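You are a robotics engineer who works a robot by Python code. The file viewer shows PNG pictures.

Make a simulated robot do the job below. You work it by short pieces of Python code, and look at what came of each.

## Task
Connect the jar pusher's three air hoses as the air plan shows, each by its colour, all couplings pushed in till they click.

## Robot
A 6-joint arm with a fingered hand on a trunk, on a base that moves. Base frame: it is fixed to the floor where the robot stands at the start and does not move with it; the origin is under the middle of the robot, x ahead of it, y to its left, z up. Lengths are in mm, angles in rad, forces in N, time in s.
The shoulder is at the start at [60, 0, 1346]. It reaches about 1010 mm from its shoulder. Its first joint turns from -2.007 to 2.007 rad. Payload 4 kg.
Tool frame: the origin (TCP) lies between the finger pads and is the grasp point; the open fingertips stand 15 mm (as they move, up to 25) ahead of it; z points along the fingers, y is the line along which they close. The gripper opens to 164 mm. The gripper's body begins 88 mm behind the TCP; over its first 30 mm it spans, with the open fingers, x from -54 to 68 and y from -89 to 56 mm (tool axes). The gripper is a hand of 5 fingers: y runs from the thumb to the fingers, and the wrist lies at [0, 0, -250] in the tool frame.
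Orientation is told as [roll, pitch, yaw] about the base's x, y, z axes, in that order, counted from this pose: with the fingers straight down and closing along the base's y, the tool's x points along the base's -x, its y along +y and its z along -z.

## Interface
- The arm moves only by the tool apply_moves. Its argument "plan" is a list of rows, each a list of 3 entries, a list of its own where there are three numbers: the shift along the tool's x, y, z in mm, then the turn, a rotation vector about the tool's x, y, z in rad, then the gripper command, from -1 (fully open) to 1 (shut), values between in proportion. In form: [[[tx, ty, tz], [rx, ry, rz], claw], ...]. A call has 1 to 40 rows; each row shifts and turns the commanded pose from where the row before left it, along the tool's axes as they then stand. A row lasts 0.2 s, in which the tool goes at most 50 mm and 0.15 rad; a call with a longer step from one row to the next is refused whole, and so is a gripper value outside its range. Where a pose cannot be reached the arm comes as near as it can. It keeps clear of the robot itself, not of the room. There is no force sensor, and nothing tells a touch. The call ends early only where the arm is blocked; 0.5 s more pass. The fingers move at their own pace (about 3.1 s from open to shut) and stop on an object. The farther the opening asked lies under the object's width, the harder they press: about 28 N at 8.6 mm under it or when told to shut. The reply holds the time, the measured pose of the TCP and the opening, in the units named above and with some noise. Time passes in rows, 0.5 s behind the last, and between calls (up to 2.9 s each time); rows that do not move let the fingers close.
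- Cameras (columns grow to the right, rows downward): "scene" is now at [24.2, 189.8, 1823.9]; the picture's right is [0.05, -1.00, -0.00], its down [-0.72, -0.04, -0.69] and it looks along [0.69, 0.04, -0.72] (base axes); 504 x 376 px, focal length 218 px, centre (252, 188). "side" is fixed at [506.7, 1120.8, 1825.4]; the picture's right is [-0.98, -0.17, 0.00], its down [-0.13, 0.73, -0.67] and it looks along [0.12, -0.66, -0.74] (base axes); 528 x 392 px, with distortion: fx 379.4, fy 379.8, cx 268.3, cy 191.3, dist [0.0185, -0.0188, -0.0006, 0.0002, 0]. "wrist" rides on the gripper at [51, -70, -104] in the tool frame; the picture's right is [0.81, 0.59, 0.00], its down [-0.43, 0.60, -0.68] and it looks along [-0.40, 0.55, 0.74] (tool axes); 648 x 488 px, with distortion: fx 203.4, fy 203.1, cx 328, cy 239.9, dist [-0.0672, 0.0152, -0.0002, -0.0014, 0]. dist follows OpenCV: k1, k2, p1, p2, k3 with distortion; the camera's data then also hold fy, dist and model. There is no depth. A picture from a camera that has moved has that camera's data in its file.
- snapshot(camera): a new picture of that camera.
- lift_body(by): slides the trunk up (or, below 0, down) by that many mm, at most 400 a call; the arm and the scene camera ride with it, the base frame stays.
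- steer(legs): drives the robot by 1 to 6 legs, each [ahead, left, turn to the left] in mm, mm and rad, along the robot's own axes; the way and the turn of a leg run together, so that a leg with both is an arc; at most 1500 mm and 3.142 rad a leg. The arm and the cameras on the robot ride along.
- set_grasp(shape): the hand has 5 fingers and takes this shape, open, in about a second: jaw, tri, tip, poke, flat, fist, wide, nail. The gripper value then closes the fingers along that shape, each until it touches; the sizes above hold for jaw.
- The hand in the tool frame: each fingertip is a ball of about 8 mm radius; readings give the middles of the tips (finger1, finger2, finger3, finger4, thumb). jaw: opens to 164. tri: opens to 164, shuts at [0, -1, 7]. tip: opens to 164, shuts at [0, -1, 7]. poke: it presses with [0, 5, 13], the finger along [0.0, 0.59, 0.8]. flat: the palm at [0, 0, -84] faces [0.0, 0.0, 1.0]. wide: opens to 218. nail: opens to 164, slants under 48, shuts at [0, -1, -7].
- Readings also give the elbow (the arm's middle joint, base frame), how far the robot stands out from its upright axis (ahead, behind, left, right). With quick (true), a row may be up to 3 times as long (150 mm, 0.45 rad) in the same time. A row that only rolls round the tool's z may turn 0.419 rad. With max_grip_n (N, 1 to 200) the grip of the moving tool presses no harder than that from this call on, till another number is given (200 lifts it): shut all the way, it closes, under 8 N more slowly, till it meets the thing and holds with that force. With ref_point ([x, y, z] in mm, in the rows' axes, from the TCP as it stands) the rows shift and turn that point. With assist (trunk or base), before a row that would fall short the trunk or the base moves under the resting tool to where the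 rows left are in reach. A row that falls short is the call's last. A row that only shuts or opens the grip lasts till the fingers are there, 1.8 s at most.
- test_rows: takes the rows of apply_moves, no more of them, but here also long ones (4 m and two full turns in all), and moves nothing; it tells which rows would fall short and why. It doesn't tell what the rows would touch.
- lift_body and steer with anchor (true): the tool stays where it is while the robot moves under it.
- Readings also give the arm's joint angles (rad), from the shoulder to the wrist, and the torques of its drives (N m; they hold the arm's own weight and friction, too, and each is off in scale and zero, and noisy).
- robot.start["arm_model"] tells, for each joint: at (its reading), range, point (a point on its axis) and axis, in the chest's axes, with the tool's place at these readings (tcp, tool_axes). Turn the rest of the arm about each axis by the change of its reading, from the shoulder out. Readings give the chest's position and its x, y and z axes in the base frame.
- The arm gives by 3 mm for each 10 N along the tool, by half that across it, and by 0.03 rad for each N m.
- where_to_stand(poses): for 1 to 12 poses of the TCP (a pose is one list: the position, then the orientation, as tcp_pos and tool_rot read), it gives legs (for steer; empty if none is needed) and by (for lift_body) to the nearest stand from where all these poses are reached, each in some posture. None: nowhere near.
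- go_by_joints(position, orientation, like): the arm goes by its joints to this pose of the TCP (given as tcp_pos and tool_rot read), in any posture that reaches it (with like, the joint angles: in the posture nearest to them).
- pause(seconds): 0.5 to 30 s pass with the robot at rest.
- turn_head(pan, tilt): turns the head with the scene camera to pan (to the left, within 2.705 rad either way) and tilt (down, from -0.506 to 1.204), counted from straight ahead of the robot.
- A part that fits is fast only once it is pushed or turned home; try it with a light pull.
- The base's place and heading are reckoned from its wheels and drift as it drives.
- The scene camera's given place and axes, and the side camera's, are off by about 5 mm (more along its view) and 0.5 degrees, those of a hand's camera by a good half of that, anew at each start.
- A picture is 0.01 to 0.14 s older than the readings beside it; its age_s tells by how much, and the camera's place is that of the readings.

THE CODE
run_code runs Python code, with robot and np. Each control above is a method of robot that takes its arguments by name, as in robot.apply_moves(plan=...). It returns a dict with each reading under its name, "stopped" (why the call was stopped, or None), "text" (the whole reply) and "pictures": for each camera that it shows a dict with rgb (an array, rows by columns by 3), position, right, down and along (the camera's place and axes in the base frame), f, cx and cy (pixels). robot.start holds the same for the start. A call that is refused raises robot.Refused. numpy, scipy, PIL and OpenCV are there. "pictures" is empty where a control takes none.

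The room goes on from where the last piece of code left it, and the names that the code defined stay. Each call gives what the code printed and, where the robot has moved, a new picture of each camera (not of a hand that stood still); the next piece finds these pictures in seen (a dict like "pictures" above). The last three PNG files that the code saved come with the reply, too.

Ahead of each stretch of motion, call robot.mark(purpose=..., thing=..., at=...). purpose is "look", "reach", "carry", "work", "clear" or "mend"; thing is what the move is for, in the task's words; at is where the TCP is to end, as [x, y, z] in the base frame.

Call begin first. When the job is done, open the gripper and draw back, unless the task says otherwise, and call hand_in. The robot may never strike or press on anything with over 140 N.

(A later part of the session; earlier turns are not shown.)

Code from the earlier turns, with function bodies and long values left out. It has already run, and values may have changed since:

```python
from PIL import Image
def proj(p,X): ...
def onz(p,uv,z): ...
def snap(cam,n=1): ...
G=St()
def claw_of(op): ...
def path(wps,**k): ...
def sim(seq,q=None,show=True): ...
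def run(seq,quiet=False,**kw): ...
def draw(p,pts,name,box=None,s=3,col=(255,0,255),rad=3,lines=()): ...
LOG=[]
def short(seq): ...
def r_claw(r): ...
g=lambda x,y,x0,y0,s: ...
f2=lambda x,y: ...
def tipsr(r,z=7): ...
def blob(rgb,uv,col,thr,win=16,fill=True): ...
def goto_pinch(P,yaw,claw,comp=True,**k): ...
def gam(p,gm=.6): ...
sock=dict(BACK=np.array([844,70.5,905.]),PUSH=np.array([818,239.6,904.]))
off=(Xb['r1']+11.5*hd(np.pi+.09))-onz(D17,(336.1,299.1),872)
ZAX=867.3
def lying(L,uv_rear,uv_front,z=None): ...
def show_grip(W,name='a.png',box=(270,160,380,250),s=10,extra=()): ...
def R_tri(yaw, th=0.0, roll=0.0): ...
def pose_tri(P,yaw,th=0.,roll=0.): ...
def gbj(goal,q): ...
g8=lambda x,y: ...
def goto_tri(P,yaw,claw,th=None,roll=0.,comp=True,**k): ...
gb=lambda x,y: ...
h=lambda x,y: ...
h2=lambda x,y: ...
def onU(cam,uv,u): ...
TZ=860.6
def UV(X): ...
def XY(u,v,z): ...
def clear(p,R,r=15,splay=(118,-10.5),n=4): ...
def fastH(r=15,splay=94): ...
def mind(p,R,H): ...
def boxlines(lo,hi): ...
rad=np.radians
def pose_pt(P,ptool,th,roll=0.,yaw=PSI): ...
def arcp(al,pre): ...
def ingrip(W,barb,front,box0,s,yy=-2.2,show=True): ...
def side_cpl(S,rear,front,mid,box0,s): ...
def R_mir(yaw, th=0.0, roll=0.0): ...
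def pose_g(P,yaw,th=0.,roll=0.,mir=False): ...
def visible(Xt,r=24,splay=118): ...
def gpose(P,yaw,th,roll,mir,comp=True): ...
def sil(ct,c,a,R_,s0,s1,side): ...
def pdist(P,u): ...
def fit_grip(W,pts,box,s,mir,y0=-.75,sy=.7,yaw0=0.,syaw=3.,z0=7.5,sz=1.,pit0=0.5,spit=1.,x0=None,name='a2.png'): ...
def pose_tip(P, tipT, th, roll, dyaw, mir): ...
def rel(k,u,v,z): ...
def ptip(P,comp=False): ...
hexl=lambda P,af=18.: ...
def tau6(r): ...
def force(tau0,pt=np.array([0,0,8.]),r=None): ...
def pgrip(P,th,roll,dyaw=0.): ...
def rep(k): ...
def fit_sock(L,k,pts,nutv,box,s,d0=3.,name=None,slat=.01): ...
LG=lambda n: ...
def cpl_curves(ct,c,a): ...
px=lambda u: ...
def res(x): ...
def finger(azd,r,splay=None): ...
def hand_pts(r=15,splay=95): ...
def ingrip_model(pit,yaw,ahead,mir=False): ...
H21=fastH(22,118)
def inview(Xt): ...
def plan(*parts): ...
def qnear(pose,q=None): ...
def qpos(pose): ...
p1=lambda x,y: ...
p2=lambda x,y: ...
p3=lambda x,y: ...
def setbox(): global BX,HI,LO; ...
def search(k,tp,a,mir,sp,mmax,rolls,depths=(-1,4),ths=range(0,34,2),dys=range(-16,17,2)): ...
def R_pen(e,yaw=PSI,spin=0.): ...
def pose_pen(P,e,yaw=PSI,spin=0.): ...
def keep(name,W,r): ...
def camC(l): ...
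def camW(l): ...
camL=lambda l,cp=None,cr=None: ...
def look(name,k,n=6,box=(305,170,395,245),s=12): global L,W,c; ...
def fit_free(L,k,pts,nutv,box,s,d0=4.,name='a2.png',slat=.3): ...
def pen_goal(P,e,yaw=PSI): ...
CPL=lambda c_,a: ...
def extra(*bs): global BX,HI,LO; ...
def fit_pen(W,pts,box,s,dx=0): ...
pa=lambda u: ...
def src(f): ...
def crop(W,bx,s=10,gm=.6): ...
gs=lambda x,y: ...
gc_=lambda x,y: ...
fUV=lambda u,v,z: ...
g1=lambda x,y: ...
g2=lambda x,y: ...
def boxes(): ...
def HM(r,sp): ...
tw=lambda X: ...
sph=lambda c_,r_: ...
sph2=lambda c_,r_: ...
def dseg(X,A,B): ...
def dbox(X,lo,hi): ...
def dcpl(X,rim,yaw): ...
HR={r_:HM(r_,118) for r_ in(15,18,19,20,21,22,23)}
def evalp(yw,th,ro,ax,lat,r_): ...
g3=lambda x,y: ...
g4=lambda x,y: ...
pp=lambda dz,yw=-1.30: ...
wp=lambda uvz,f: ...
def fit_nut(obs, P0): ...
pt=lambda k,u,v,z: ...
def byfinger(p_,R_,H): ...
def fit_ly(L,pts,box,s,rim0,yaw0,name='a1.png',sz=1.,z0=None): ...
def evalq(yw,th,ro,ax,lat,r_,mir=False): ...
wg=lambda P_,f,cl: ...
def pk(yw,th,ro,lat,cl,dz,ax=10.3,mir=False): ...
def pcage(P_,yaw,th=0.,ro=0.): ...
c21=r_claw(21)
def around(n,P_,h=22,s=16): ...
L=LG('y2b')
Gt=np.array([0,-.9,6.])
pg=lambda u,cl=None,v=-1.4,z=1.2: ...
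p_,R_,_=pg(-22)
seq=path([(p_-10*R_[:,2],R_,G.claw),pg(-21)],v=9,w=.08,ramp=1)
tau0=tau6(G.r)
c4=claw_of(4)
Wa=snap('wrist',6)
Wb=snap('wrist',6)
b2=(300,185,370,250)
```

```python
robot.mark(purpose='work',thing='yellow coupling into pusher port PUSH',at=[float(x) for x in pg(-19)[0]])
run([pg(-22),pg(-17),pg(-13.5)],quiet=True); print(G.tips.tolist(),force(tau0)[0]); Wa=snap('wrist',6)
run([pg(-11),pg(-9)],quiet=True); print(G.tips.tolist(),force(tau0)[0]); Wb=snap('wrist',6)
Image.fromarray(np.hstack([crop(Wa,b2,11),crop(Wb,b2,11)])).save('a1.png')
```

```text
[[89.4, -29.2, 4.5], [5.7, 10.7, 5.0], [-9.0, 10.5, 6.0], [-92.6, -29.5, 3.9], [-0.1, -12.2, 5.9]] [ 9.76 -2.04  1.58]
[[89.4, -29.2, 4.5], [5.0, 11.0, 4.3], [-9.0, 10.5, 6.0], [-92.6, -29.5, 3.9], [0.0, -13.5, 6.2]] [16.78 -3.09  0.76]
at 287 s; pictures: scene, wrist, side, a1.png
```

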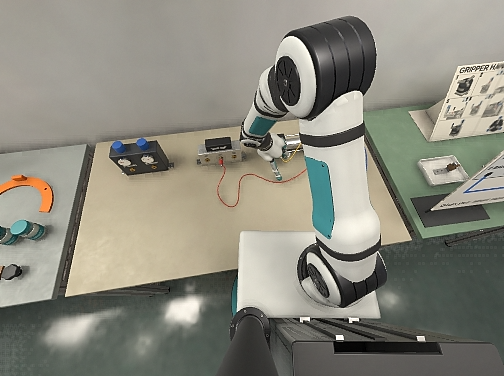

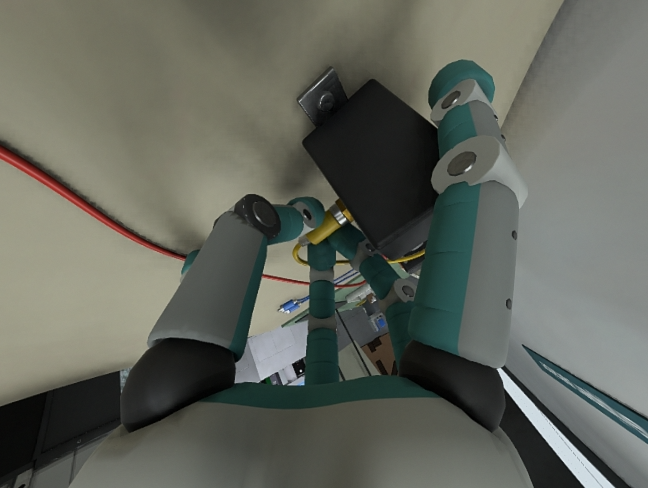

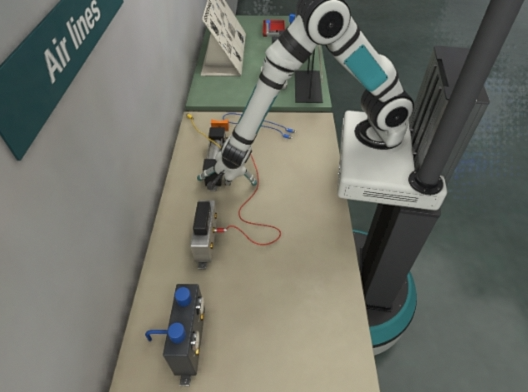

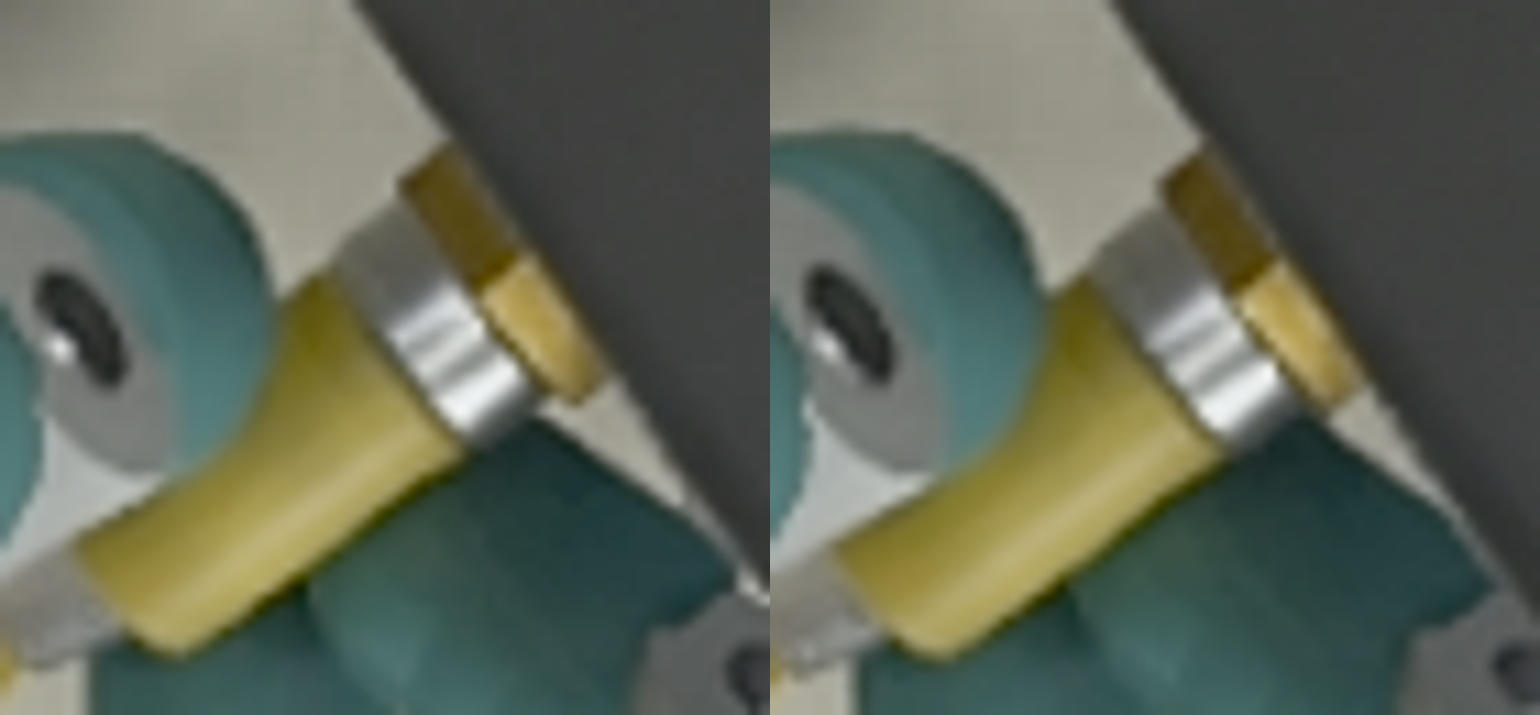

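```python
run([pg(-14),pg(-19),pg(-23.5)],quiet=True); print('pull',force(tau0)[0]); Wa=snap('wrist',6)
robot.mark(purpose='clear',thing='yellow coupling in PUSH',at=[float(x) for x in fUV(810,55,985)])
p_,R_,_=pg(-21.5)
hovh=pcage(fUV(812,55,975),-.55,14,0)
s_=plan(lambda:[pg(-21.5,r_claw(18)),pg(-21.5,c21)],lambda:path([(p_-12*R_[:,2],R_,c21),(p_-34*R_[:,2],R_,c21)],v=12,ramp=1))
run(s_,quiet=True,max_grip_n=200); Wb=snap('wrist',8); keep('y2d',Wb,G.r)
Image.fromarray(np.hstack([crop(Wa,b2,11),around('y2d',rel('PUSH',-3,0,0),22,16)[:715] if False else np.pad(around('y2d',rel('PUSH',-3,0,0),22,16),((0,11),(0,0),(0,0)))])).save('a1.png')
robot.mark(purpose='mend',thing='yellow hose, whose free end rolled against the wall',at=[float(x) for x in hovh[0]])
seq=path([(*hovh,c21)],v=25,w=.12,ramp=2); sim(seq); print(min(mind(p_,R_,H21) for p_,R_,c_ in seq))
run(seq); W=snap('wrist',8); keep('y2e',W,G.r); Image.fromarray(gam(W,.7)['rgb']).resize((1296,976),Image.BICUBIC).save('a2.png')
S=snap('side',6); C=snap('scene',6)
Image.fromarray(np.hstack([crop(S,(175,110,275,200),8,.8),crop(C,(250,110,350,200),8,.8)])).save('a3.png')
```

```text
pull [-5.96 -1.42  2.28]
rows 10 end q [-0.11  0.28  2.21 -0.32  0.49  2.5 ] min margins [1.47 0.59 0.36 1.88 0.7  0.3 ] max step [0.05 0.03 0.01 0.1  0.03 0.05]
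(np.float64(14.461831653249394), 'f2/PUSHcap')
t 292.8 p [794.2 184.3 985.2] err [2.4 0.7 4.4] rot err mrad [-2.7 -2.6  1.2] open 27.3
 tips [[112.2, -35.7, -10.3], [12.0, 17.4, 6.4], [-11.8, 16.3, 5.9], [-112.6, -36.0, -11.3], [0.2, -21.9, 6.4]]
 q [-0.117, 0.272, 0.0, 2.203, -0.326, 0.494, 2.51] tau [0.69, -16.14, 1.3, -5.74, -0.02, -0.48, -0.21]
at 293 s; pictures: scene, wrist, side, a1.png, a2.png, a3.png
```

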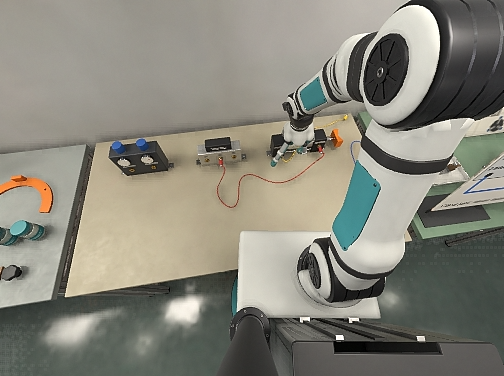

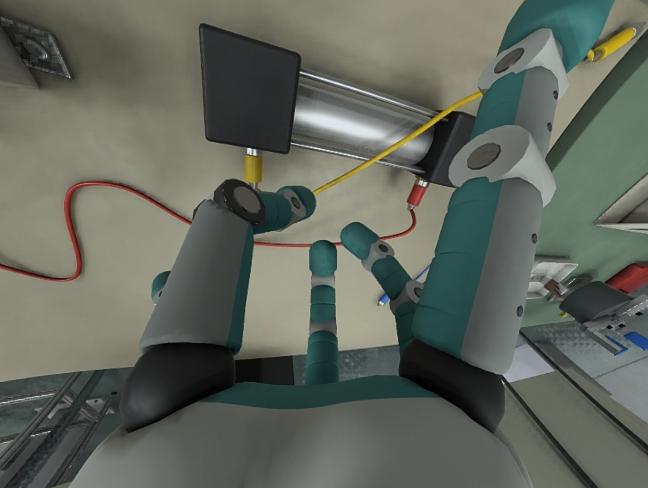

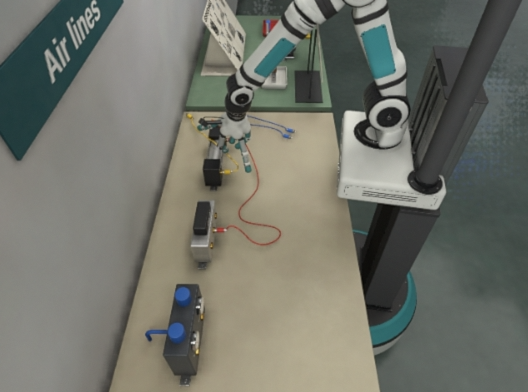

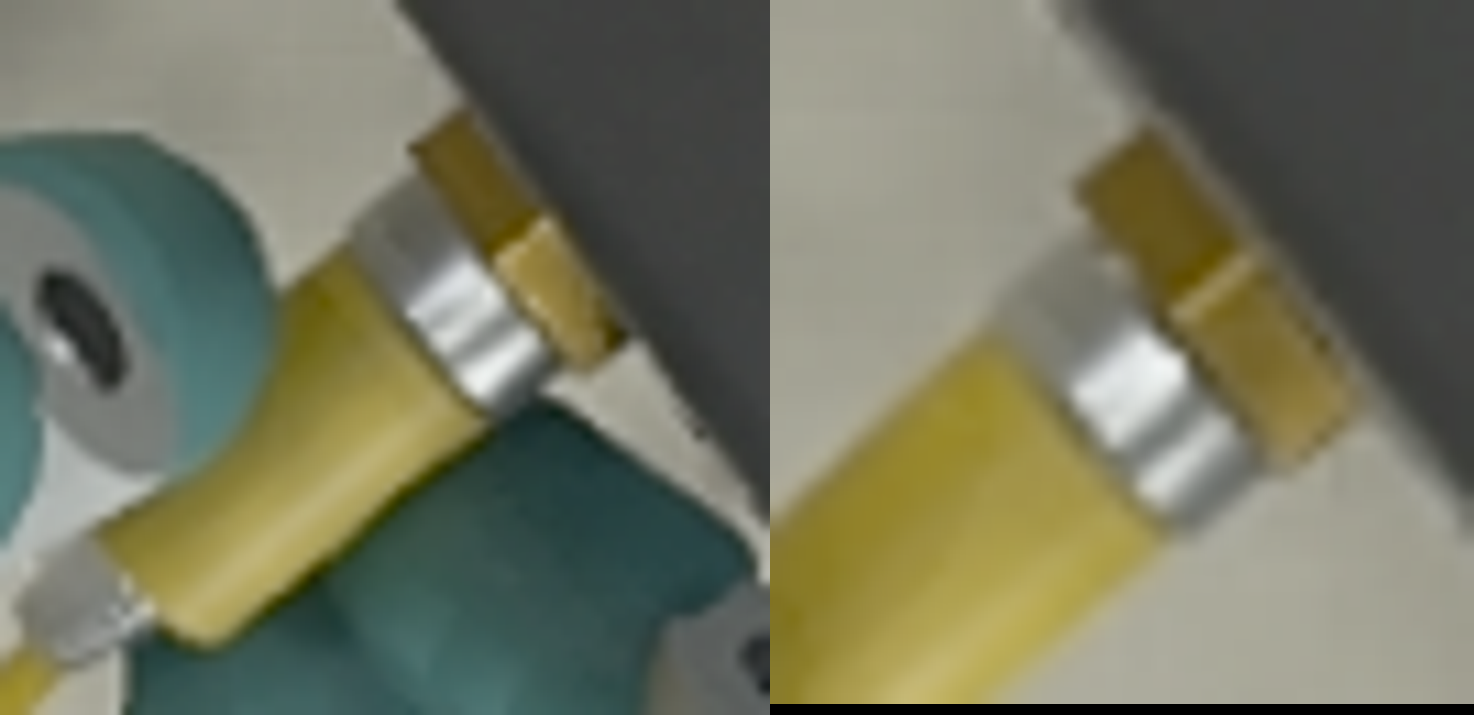

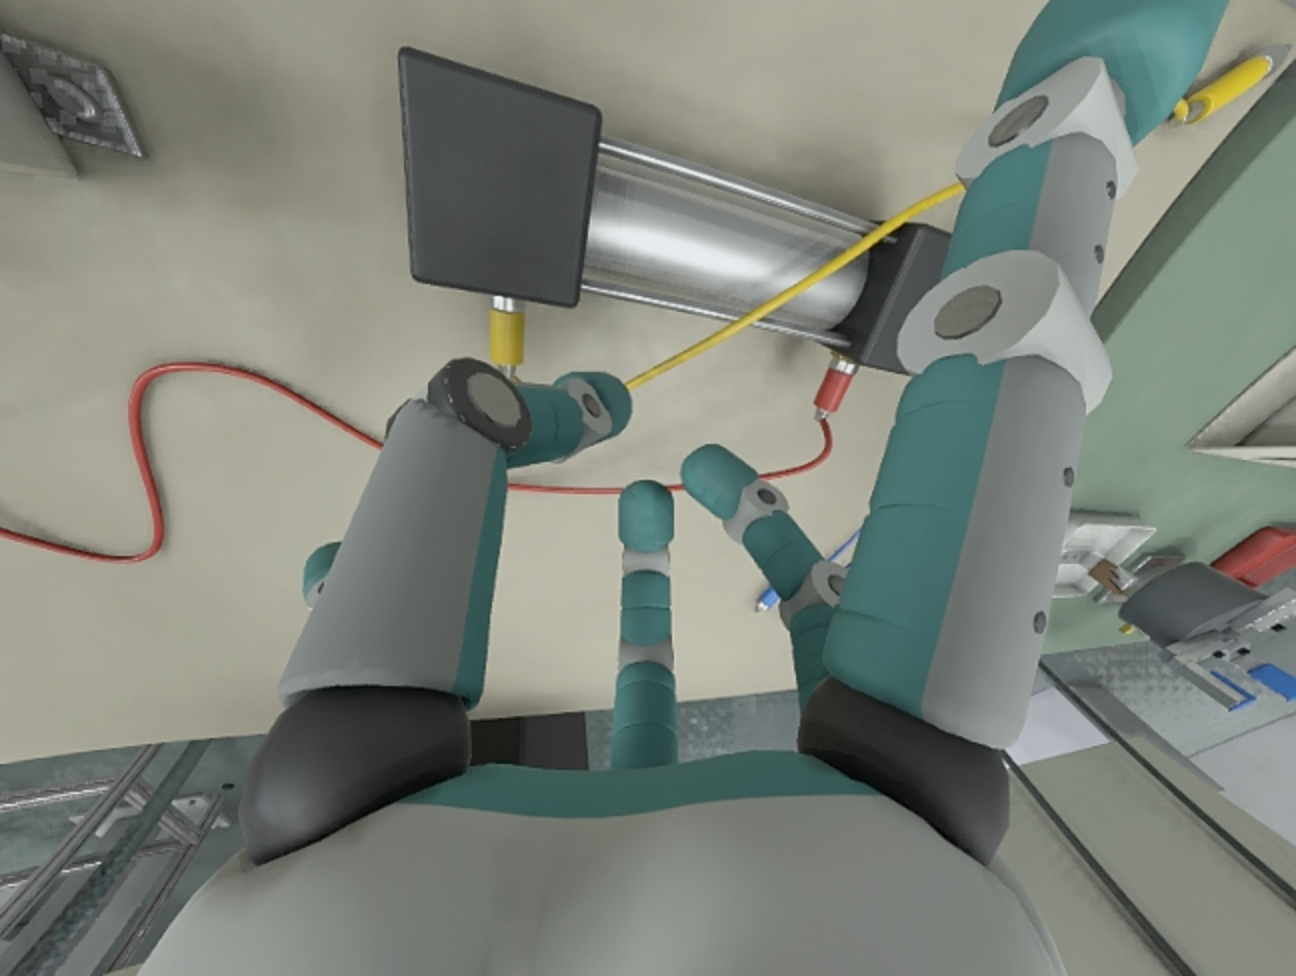

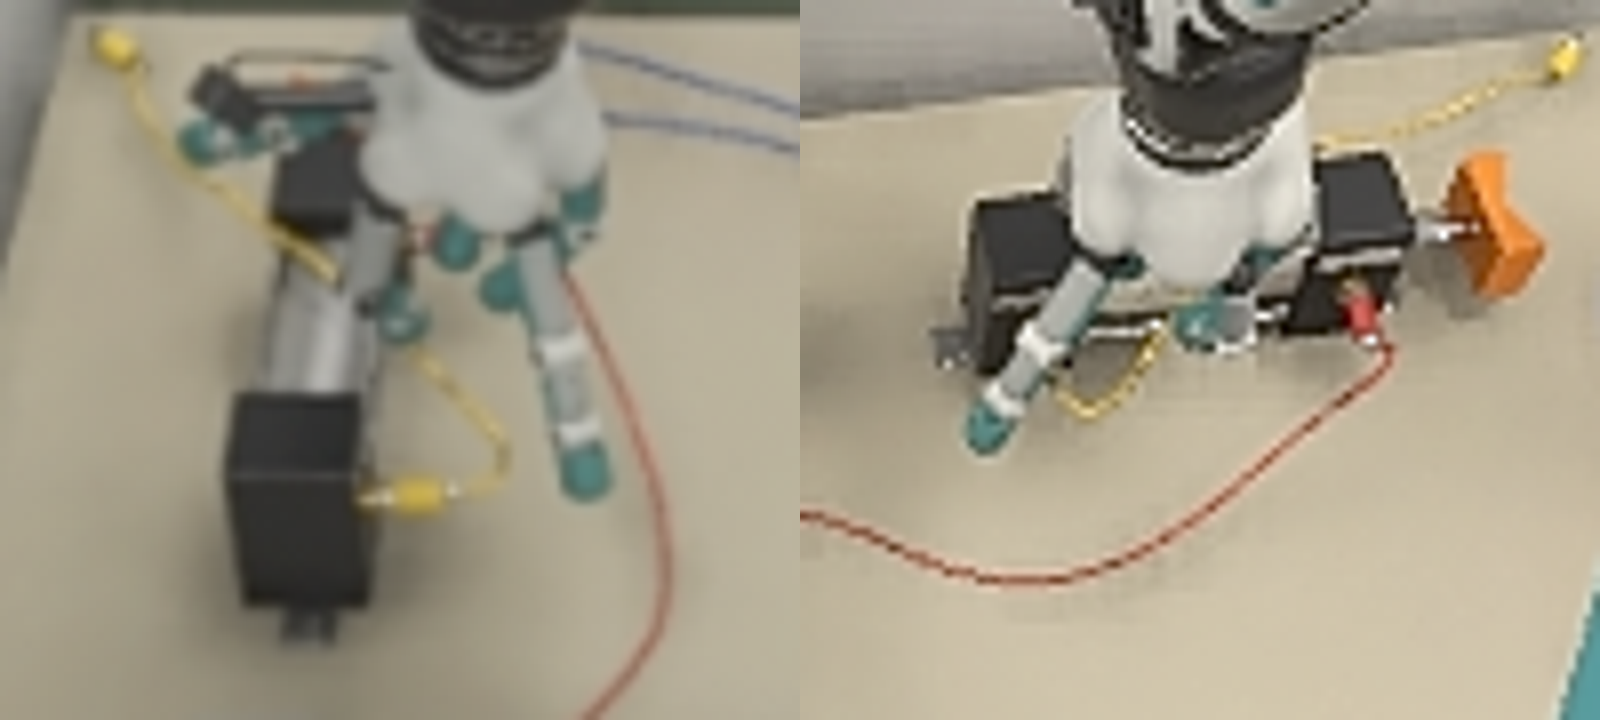

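```python
L=LG('y2e'); cw=camL(L); S2=dict(S); S2['position']=np.array(S['position'])+off
polyC=np.array([g(x-800,y,250,110,8) for x,y in((1090,412),(1112,397),(1133,372),(1150,345),(1162,322),(1190,280))])
polyS=np.array([g(x,y,175,110,8) for x,y in((505,460),(490,430),(460,392),(420,350),(340,285),(280,238),(215,190))])
def curve_pt(uv,cam2,poly):
    zs=np.arange(870,960,.5); X=np.array([onz(cw,uv,z) for z in zs]); d=[pdist(poly,u) for u in proj(cam2,X)]; i=np.argmin(d); return UV(X[i]),round(d[i],2)
for a_ in((628,387),(665,366),(700,347),(755,318),(820,275),(885,228),(960,188)):
    uv=g4(*a_); print(a_,'scene',curve_pt(uv,C,polyC),'side',curve_pt(uv,S2,polyS),'z938',UV(onz(cw,uv,938)))
print('cap top',[UV(onz(cw,g4(*a_),943)) for a_ in((400,48),(600,108),(578,305),(413,280))])
print('rods',[UV(onz(cw,g4(*a_),934)) for a_ in((605,143),(870,228),(585,287),(845,343))])
print('barb',UV(onz(cw,g4(511,378),903)),'far',UV(onz(C,g(1565-800,60,250,110,8),ZAX)),UV(onz(S2,g(115,48,175,110,8),ZAX)))
draw(gam(camL(LG('y2d')),.7),[],'a1.png',(230,140,470,300),6);0
```

```text
(628, 387) scene (array([820.61,  56.21, 932.  ]), np.float64(0.02)) side (array([820.26,  55.99, 931.  ]), np.float64(0.0)) z938 [822.72  57.51 938.  ]
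(665, 366) scene (array([833.12,  44.86, 938.  ]), np.float64(0.01)) side (array([832.7,  44.4, 936.5]), np.float64(0.01)) z938 [833.12  44.86 938.  ]
(700, 347) scene (array([843.42,  34.51, 942.  ]), np.float64(0.03)) side (array([841.02,  30.32, 931.  ]), np.float64(0.0)) z938 [842.55  32.99 938.  ]
(755, 318) scene (array([856.69,  13.19, 935.5 ]), np.float64(4.03)) side (array([854.8 ,   5.37, 920.  ]), np.float64(0.01)) z938 [856.99  14.46 938.  ]
(820, 275) scene (array([877.03, -11.08, 930.  ]), np.float64(9.5)) side (array([877.1 , -14.93, 924.  ]), np.float64(0.0)) z938 [876.94  -5.95 938.  ]
(885, 228) scene (array([898.27, -27.91, 934.5 ]), np.float64(14.97)) side (array([898.57, -29.45, 932.5 ]), np.float64(0.0)) z938 [897.74 -25.22 938.  ]
(960, 188) scene (array([911.16, -29.48, 959.5 ]), np.float64(20.67)) side (array([923.8 , -71.46, 914.5 ]), np.float64(0.01)) z938 [917.2  -49.54 938.  ]
cap top [array([902.22, 129.84, 943.  ]), array([902.7 ,  81.15, 943.  ]), array([850.22,  80.38, 943.  ]), array([849.18, 130.04, 943.  ])]
rods [array([896.54,  77.87, 934.  ]), array([896.74, -21.93, 934.  ]), array([854.98,  78.18, 934.  ]), array([854.8 , -32.23, 934.  ])]
barb [807.33 103.2  903.  ] far [1024.24 -260.49  867.3 ] [1021.48 -260.85  867.3 ]
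at 293 s; pictures: a1.png
```

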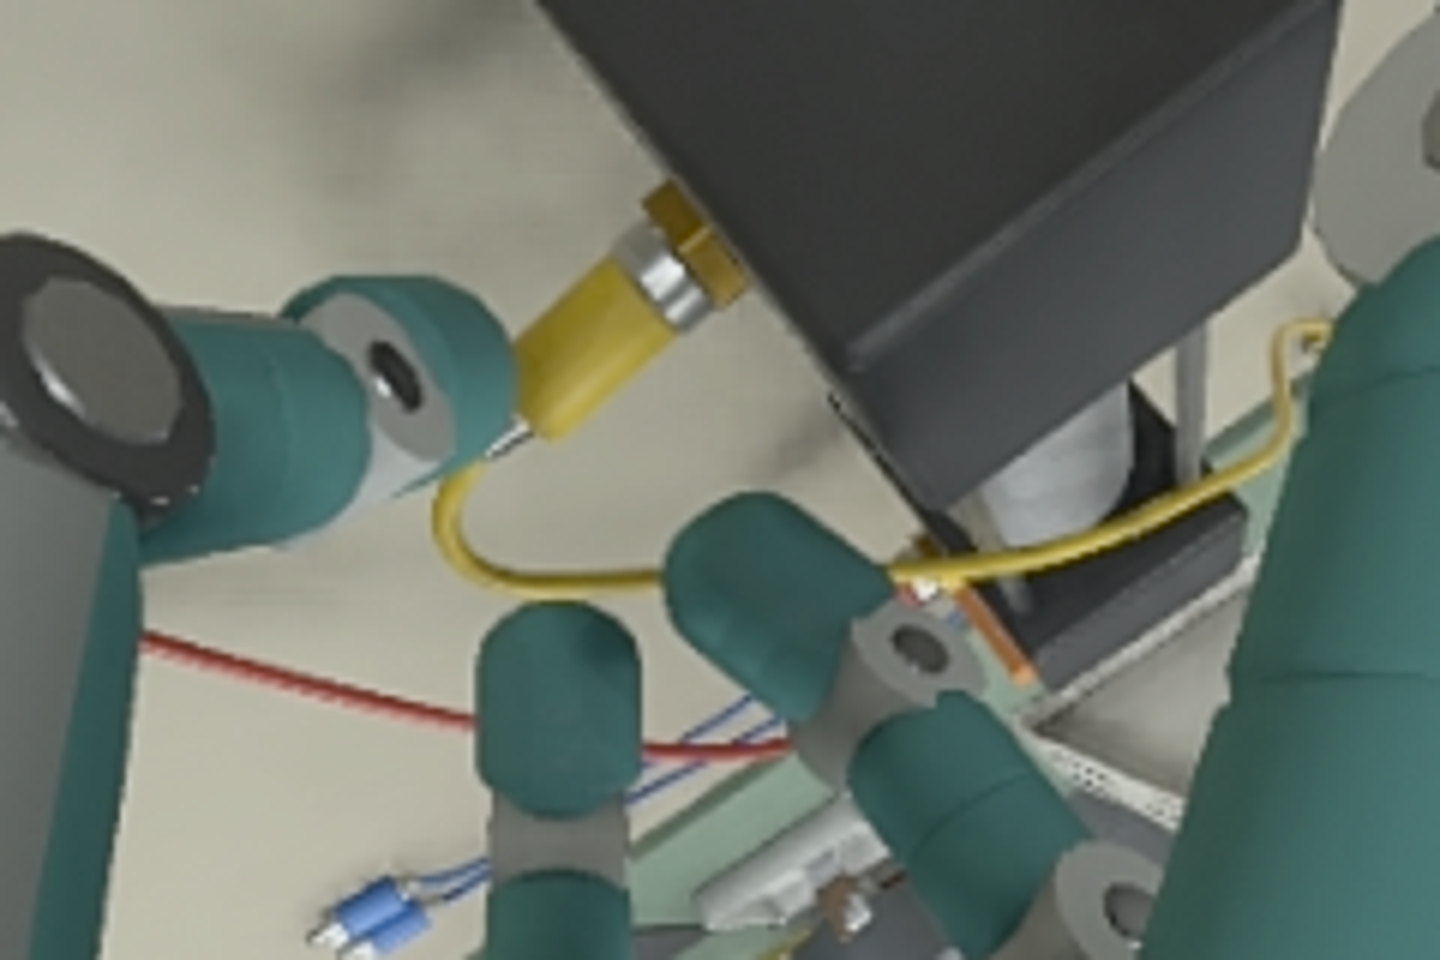

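```python
polyD=np.array([g(x,y,230,140,6) for x,y in((450,510),(480,572),(560,580),(660,578),(900,572),(1000,565),(1100,535),(1200,492),(1270,450),(1283,400))])
HP=np.array([curve_pt(g4(*a_),camL(LG('y2d')),polyD)[0] for a_ in((628,387),(665,366),(700,347),(755,318),(820,275),(885,228),(960,188))]); print(HP)
hose=np.array([fUV(*h) for h in [(806,103,903),(793,92,908),(797,78,918)]+list(HP)])
def dhose(p_,R_,H):
    X=p_+H[0]@R_.T; return min((dseg(X,a_,b_)-H[1]).min() for a_,b_ in zip(hose[:-1],hose[1:]))-2
Hs=HM(8.5,94)
cpt=hose[3]
for th,ro in((14,0),(18,0),(18,10),(22,10)):
    for dz in(13,):
        R_=R_tri(-.6,rad(th),rad(ro)); po=pcage(cpt+dz*R_[:,2],-.6,th,ro)
        print(th,ro,dz,clear(*po,21,n=4),'hose %.1f'%dhose(*po,H21),'| shut',clear(*po,8.5,94,n=3),'hose %.1f'%dhose(*po,Hs))
```

```text
[[815.7   53.17 918.  ]
 [829.18  40.63 924.  ]
 [840.59  29.56 929.  ]
 [856.51  12.44 934.  ]
 [876.98  -7.87 935.  ]
 [898.27 -27.91 934.5 ]
 [919.87 -58.4  928.5 ]]
14 0 13 th/PUSHcap:-3 th/rod:-2 th/tube:6 f1/rod2:15 hose 11.9 | shut f1/rod2:-8 f1/tube:3 th/PUSHcap:3 hose 2.7
18 0 13 th/PUSHcap:-2 th/rod:-1 th/tube:6 f4/table:18 hose 11.5 | shut f1/rod2:-7 th/PUSHcap:4 th/rod:5 hose 2.4
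18 10 13 th/PUSHcap:2 th/rod:3 th/tube:7 f1/rod2:21 hose 12.0 | shut f1/rod2:-6 th/PUSHcap:9 f1/tube:9 hose 2.7
22 10 13 th/PUSHcap:3 th/rod:3 th/tube:7 f4/table:17 hose 11.6 | shut f1/rod2:-1 th/PUSHcap:9 th/rod:10 hose 2.4
at 293 s; pictures: none, as the robot has not moved
```

```python
cpt=fUV(814,55,917); R_=R_tri(-.6,rad(18),rad(12)); po=pcage(cpt+13*R_[:,2],-.6,18,12); c20=r_claw(20)
seq=path([(po[0]-28*R_[:,2],R_,c20),(*po,c20)],v=18,w=.1,ramp=2); sim(seq)
print([(clear(p_,R2,20,n=1),round(dhose(p_,R2,HR[20]))) for p_,R2,c_ in seq])
run(seq,quiet=True); tau0=tau6(G.r); print(G.tips.tolist())
W=snap('wrist',6); keep('y2f',W,G.r); c=camL(LOG[-1])
draw(gam(c,.7),[],'a1.png',(230,150,450,310),6,lines=[hose],col=(0,255,255));0
```

```text
rows 7 end q [-0.05  0.41  2.31 -0.61  0.05  2.85] min margins [1.84 0.58 0.22 2.25 0.92 0.15] max step [0.02 0.05 0.05 0.12 0.13 0.12]
[('th/PUSHcap:33', 44), ('th/PUSHcap:29', 35), ('th/rod:22', 22), ('th/rod:19', 12), ('th/PUSHcap:13', 7), ('th/PUSHcap:8', 8), ('th/PUSHcap:5', 11)]
[[114.0, -37.4, -11.4], [10.6, 15.9, 6.8], [-12.2, 16.4, 6.1], [-113.3, -36.3, -10.5], [-0.1, -19.4, 6.0]]
at 295 s; pictures: scene, wrist, side, a1.png
```

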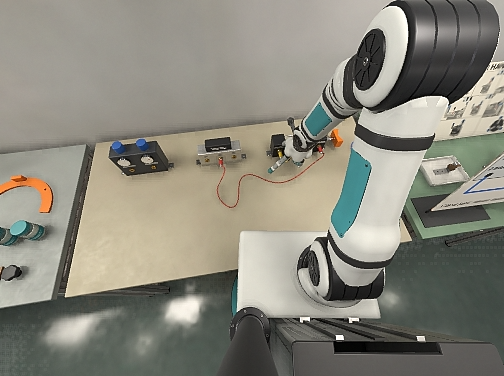

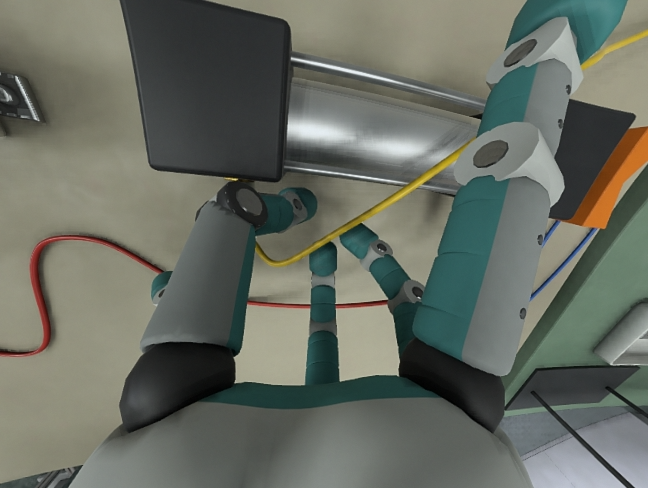

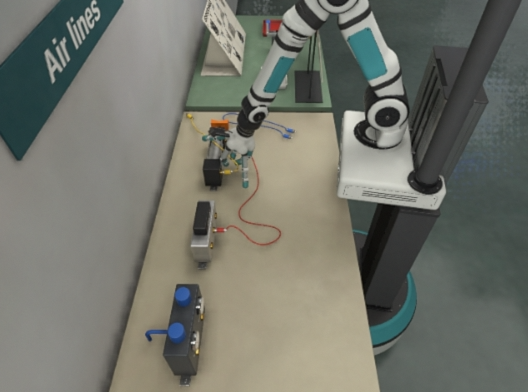

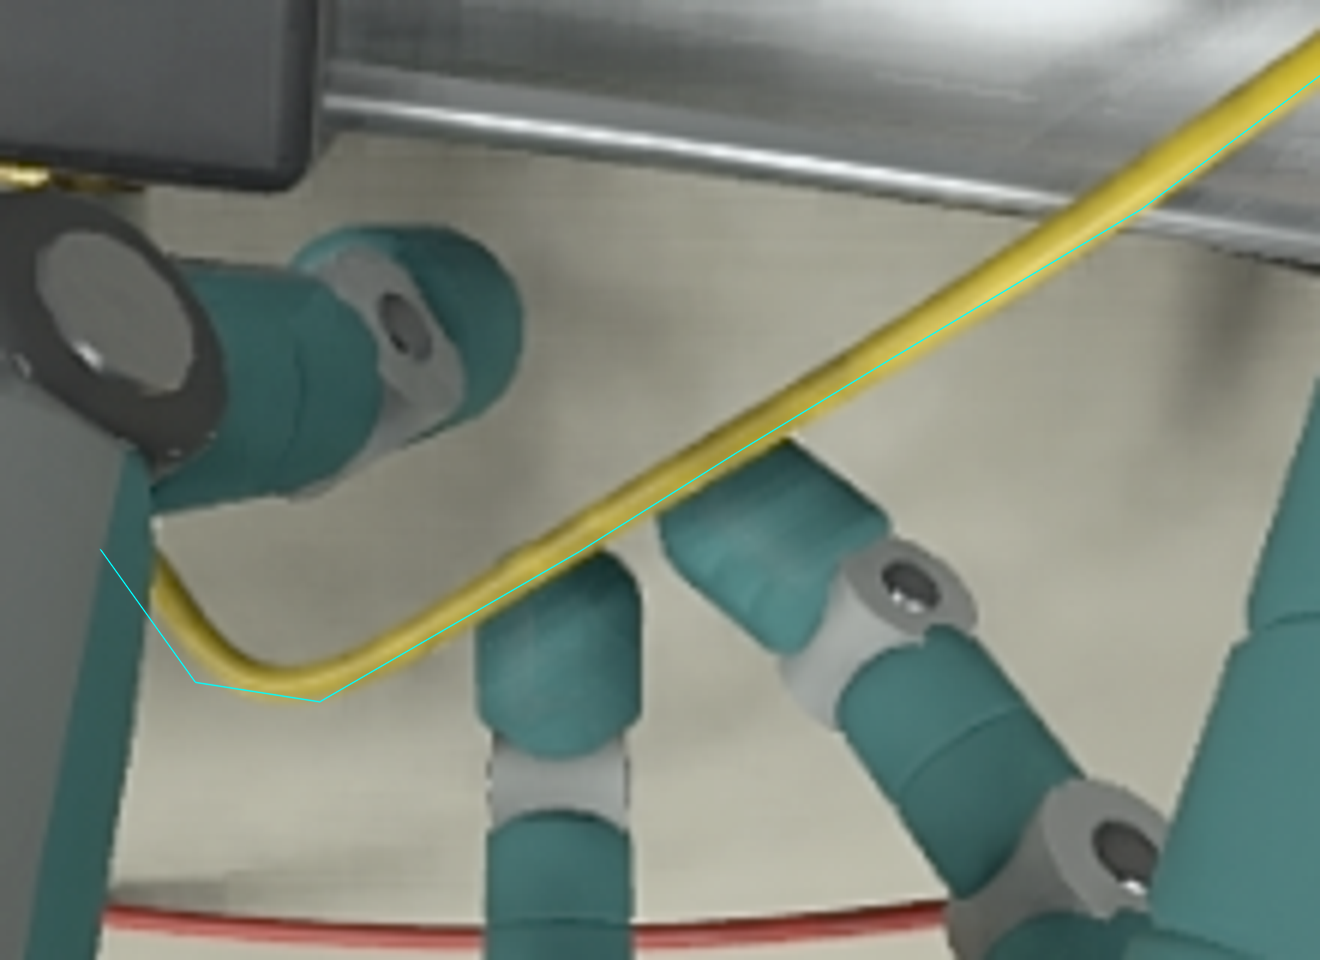

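```python
cz=claw_of(.5)
wps=[(*pcage(fUV(815,50,955),-.65,15,8),cz),(*pcage(fUV(868,18,1015),-.9,8,12),cz),(*pcage(fUV(935,-15,1085),-1.2,3,22),cz),(*pcage(fUV(945,-15,1128),-1.3,0,25),cz)]
seq=plan(lambda:[(G.pc,G.Rc,cz)],lambda:path(wps,v=22,w=.08)); Q=sim(seq); print(short(seq)); print(np.round(Q[:9],2))
H8=HM(8.5,112); print([round(float(mind(p_,R2,H8)[0])) for p_,R2,c_ in seq])
plug=fUV(806,103,903)
for p_,R2,c_ in seq[::3]:
    c_=p_+R2@np.array([0,0,-5.]); L1=np.linalg.norm(c_-plug); print(np.round(UV(c_)),'L1 %.0f h+L1 %.0f'%(L1,c_[2]-TZ+L1))
```

```text
rows 18 end q [0.12 0.27 1.8  0.26 0.68 2.57] min margins [1.83 0.58 0.25 2.25 0.73 0.14] max step [0.02 0.04 0.06 0.15 0.11 0.15]
every row is in reach
[[-0.05  0.4   2.31 -0.53  0.06  2.78]
 [-0.05  0.41  2.32 -0.61  0.05  2.86]
 [-0.05  0.4   2.31 -0.46  0.07  2.71]
 [-0.05  0.37  2.31 -0.34  0.12  2.59]
 [-0.06  0.33  2.3  -0.26  0.19  2.53]
 [-0.06  0.29  2.27 -0.22  0.3   2.5 ]
 [-0.03  0.27  2.24 -0.11  0.36  2.44]
 [-0.01  0.27  2.18 -0.04  0.42  2.41]
 [ 0.01  0.28  2.12  0.01  0.48  2.4 ]]
[11, 12, 14, 18, 26, 35, 43, 51, 63, 78, 83, 74, 66, 60, 59, 58, 58, 59]
[815.  55. 915.] L1 50 h+L1 105
[812.  53. 946.] L1 66 h+L1 151
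[832.  37. 998.] L1 118 h+L1 255
[ 874.   13. 1035.] L1 174 h+L1 348
[ 917.  -10. 1073.] L1 232 h+L1 444
[ 938.  -16. 1123.] L1 283 h+L1 545
at 295 s; pictures: scene, wrist, side
```

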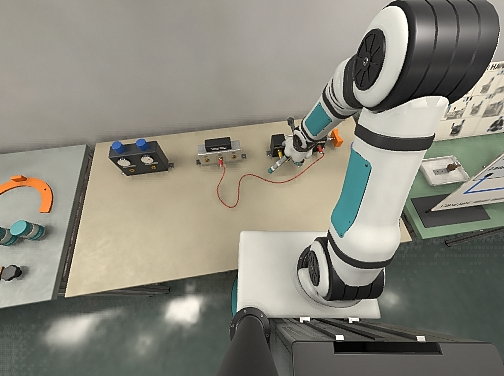

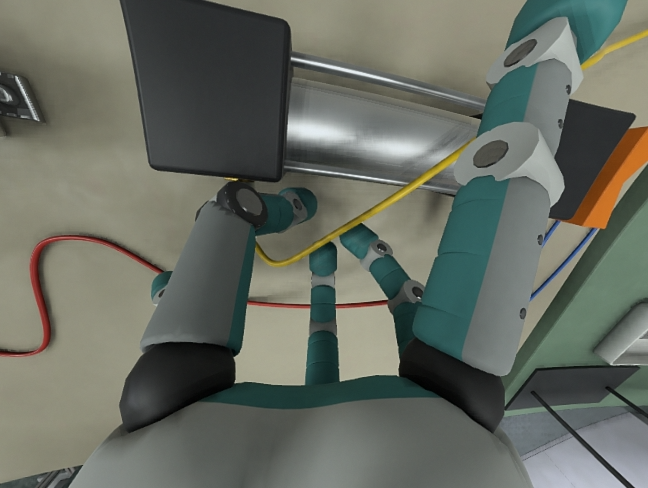

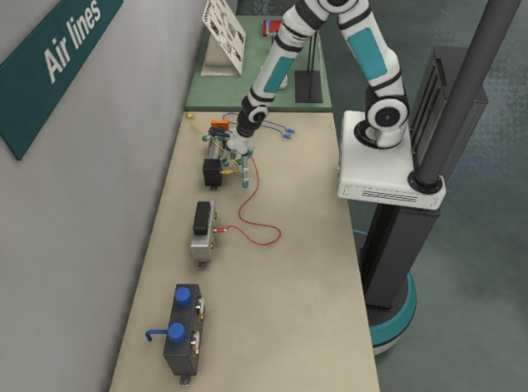

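```python
robot.mark(purpose='mend',thing='free end of the yellow hose, over the pusher to the open bench',at=[float(x) for x in wps[-1][0]])
run(seq[:7],max_grip_n=6); print(force(tau0)[0])
W=snap('wrist',4); keep('y2g',W,G.r); Image.fromarray(crop(W,(200,80,500,300),5,.7)).save('a1.png')
S=snap('side',4); Image.fromarray(crop(S,(170,70,290,200),9,.8)).save('a2.png')
```

```text
t 297.3 p [815.6 169.8 993.7] err [-1.3  1.8  0.9] rot err mrad [-1.4  8.2  0.5] open 0.0
 tips [[96.6, -31.7, 3.6], [5.1, 3.3, 10.4], [-8.3, 5.2, 8.6], [-90.3, -29.9, 4.7], [0.0, -6.0, 7.2]]
 q [-0.014, 0.262, 0.0, 2.178, -0.047, 0.44, 2.414] tau [1.29, -19.29, 1.0, -8.58, -0.33, -1.27, -0.13]
[ 1.83 -1.85  6.09]
at 297 s; pictures: scene, wrist, side, a1.png, a2.png
```

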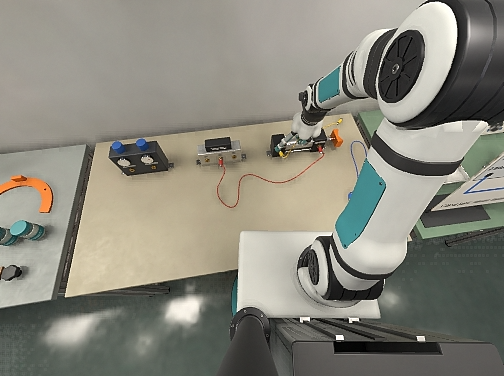

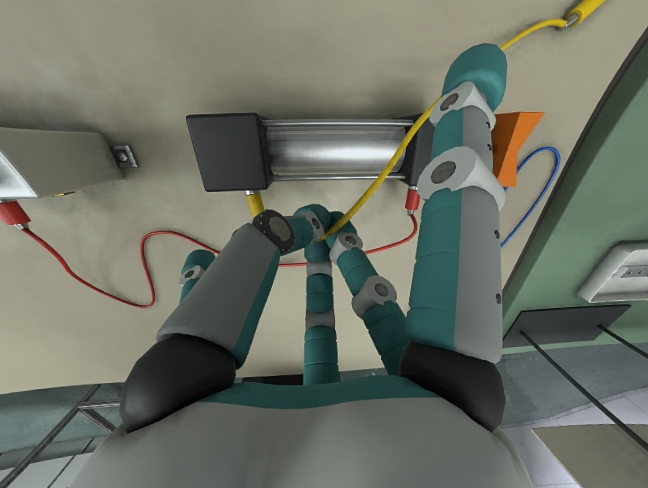

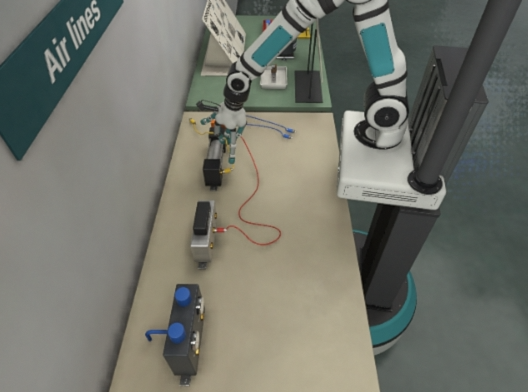

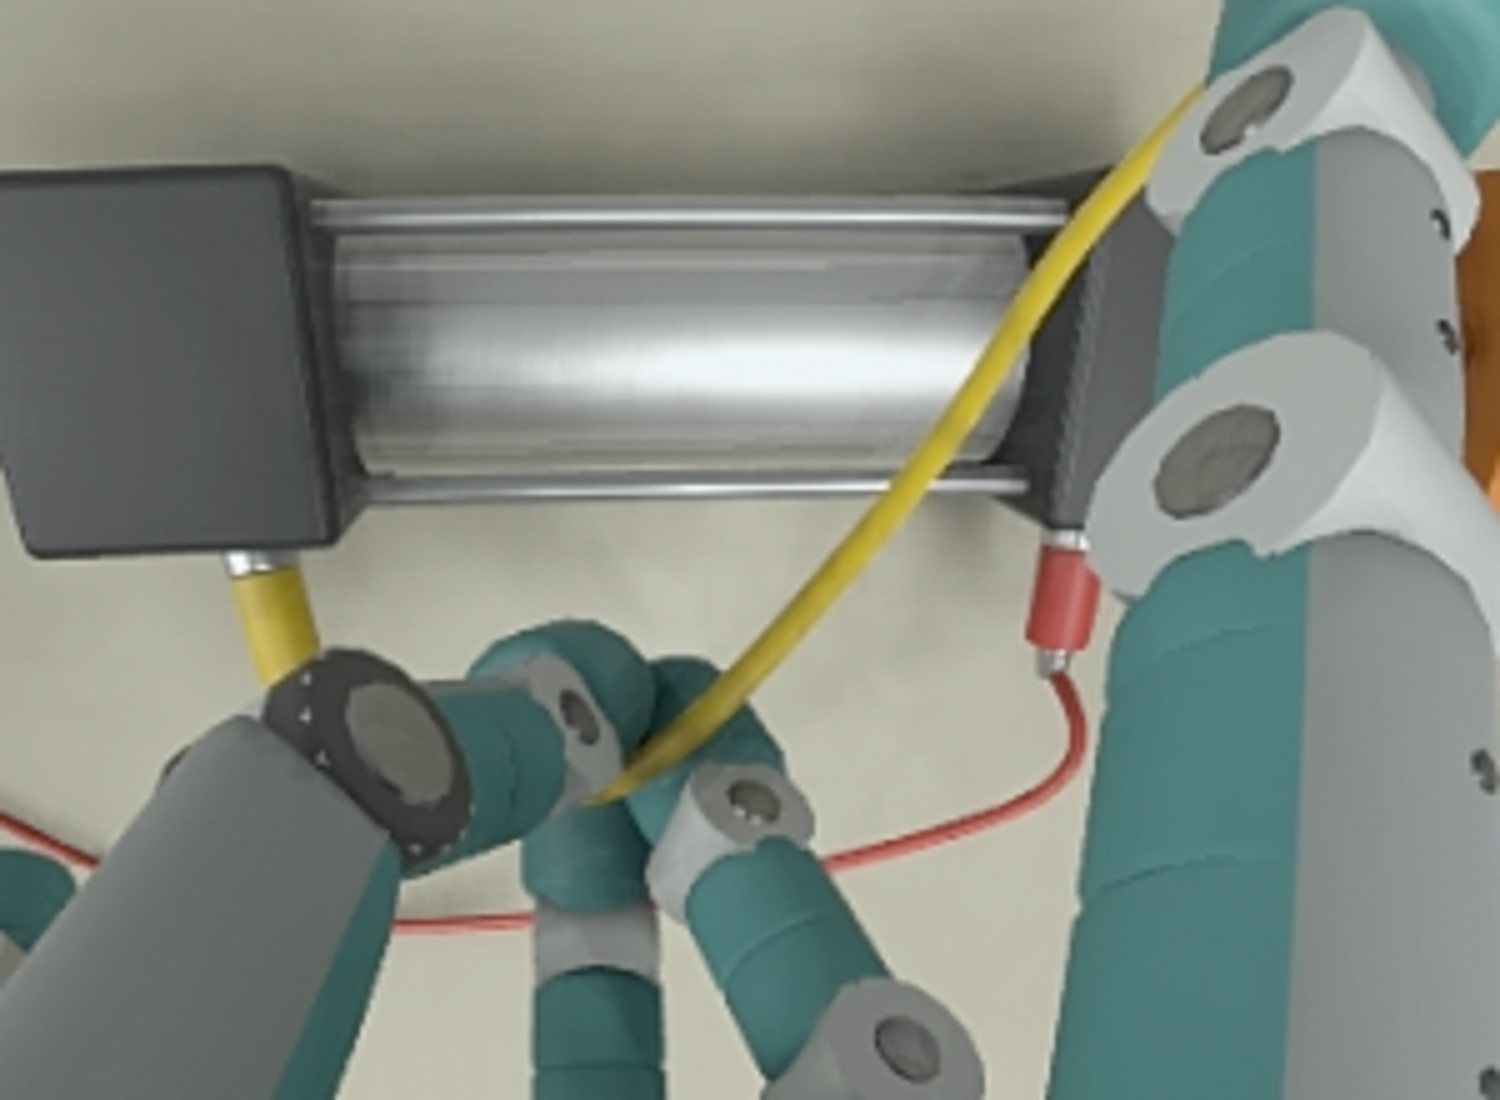

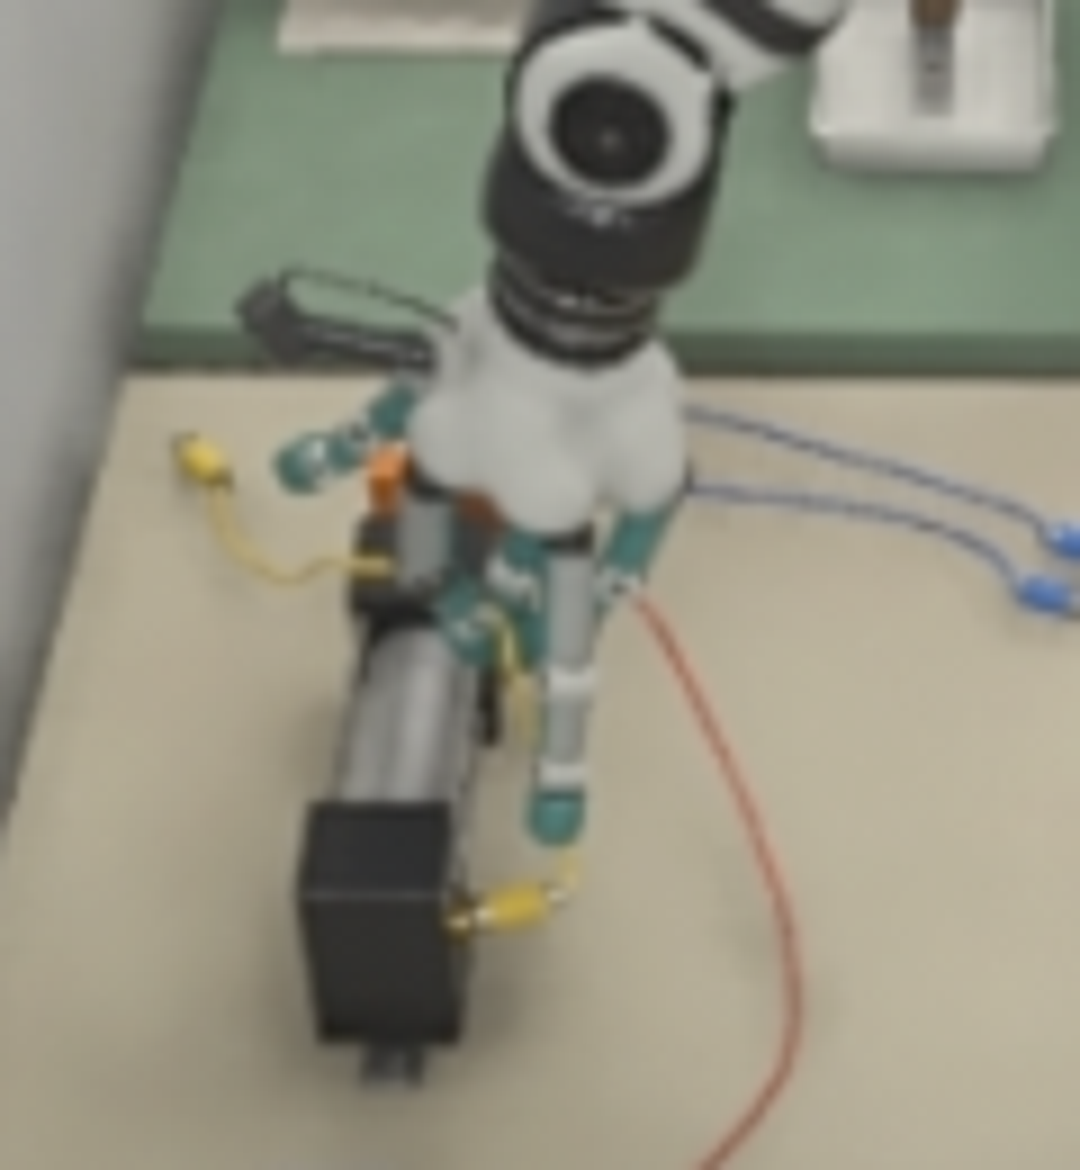

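```python
seqA=seq
run([(*pcage(fUV(825,43,970),-.72,13,9),cz),(*pcage(fUV(822,46,950),-.68,14,9),cz)]); 
W=snap('wrist',6); keep('y2h',W,G.r); Image.fromarray(crop(W,(200,80,500,300),5,.7)).save('a1.png')
S=snap('side',6); Image.fromarray(crop(S,(170,90,290,200),10,.8)).save('a2.png')
```

```text
t 298.3 p [803.8 175.1 958. ] err [ 1.2 -0.7  2.2] rot err mrad [-5.2 -0.4 -0.5] open 0.0
 tips [[96.6, -31.7, 3.6], [5.1, 3.3, 10.4], [-7.0, 3.5, 7.0], [-88.9, -28.4, 5.0], [0.5, -5.1, 6.7]]
 q [-0.044, 0.312, 0.0, 2.243, -0.166, 0.304, 2.463] tau [0.89, -16.92, 0.96, -6.0, -0.09, -0.61, -0.29]
at 299 s; pictures: scene, wrist, side, a1.png, a2.png
```

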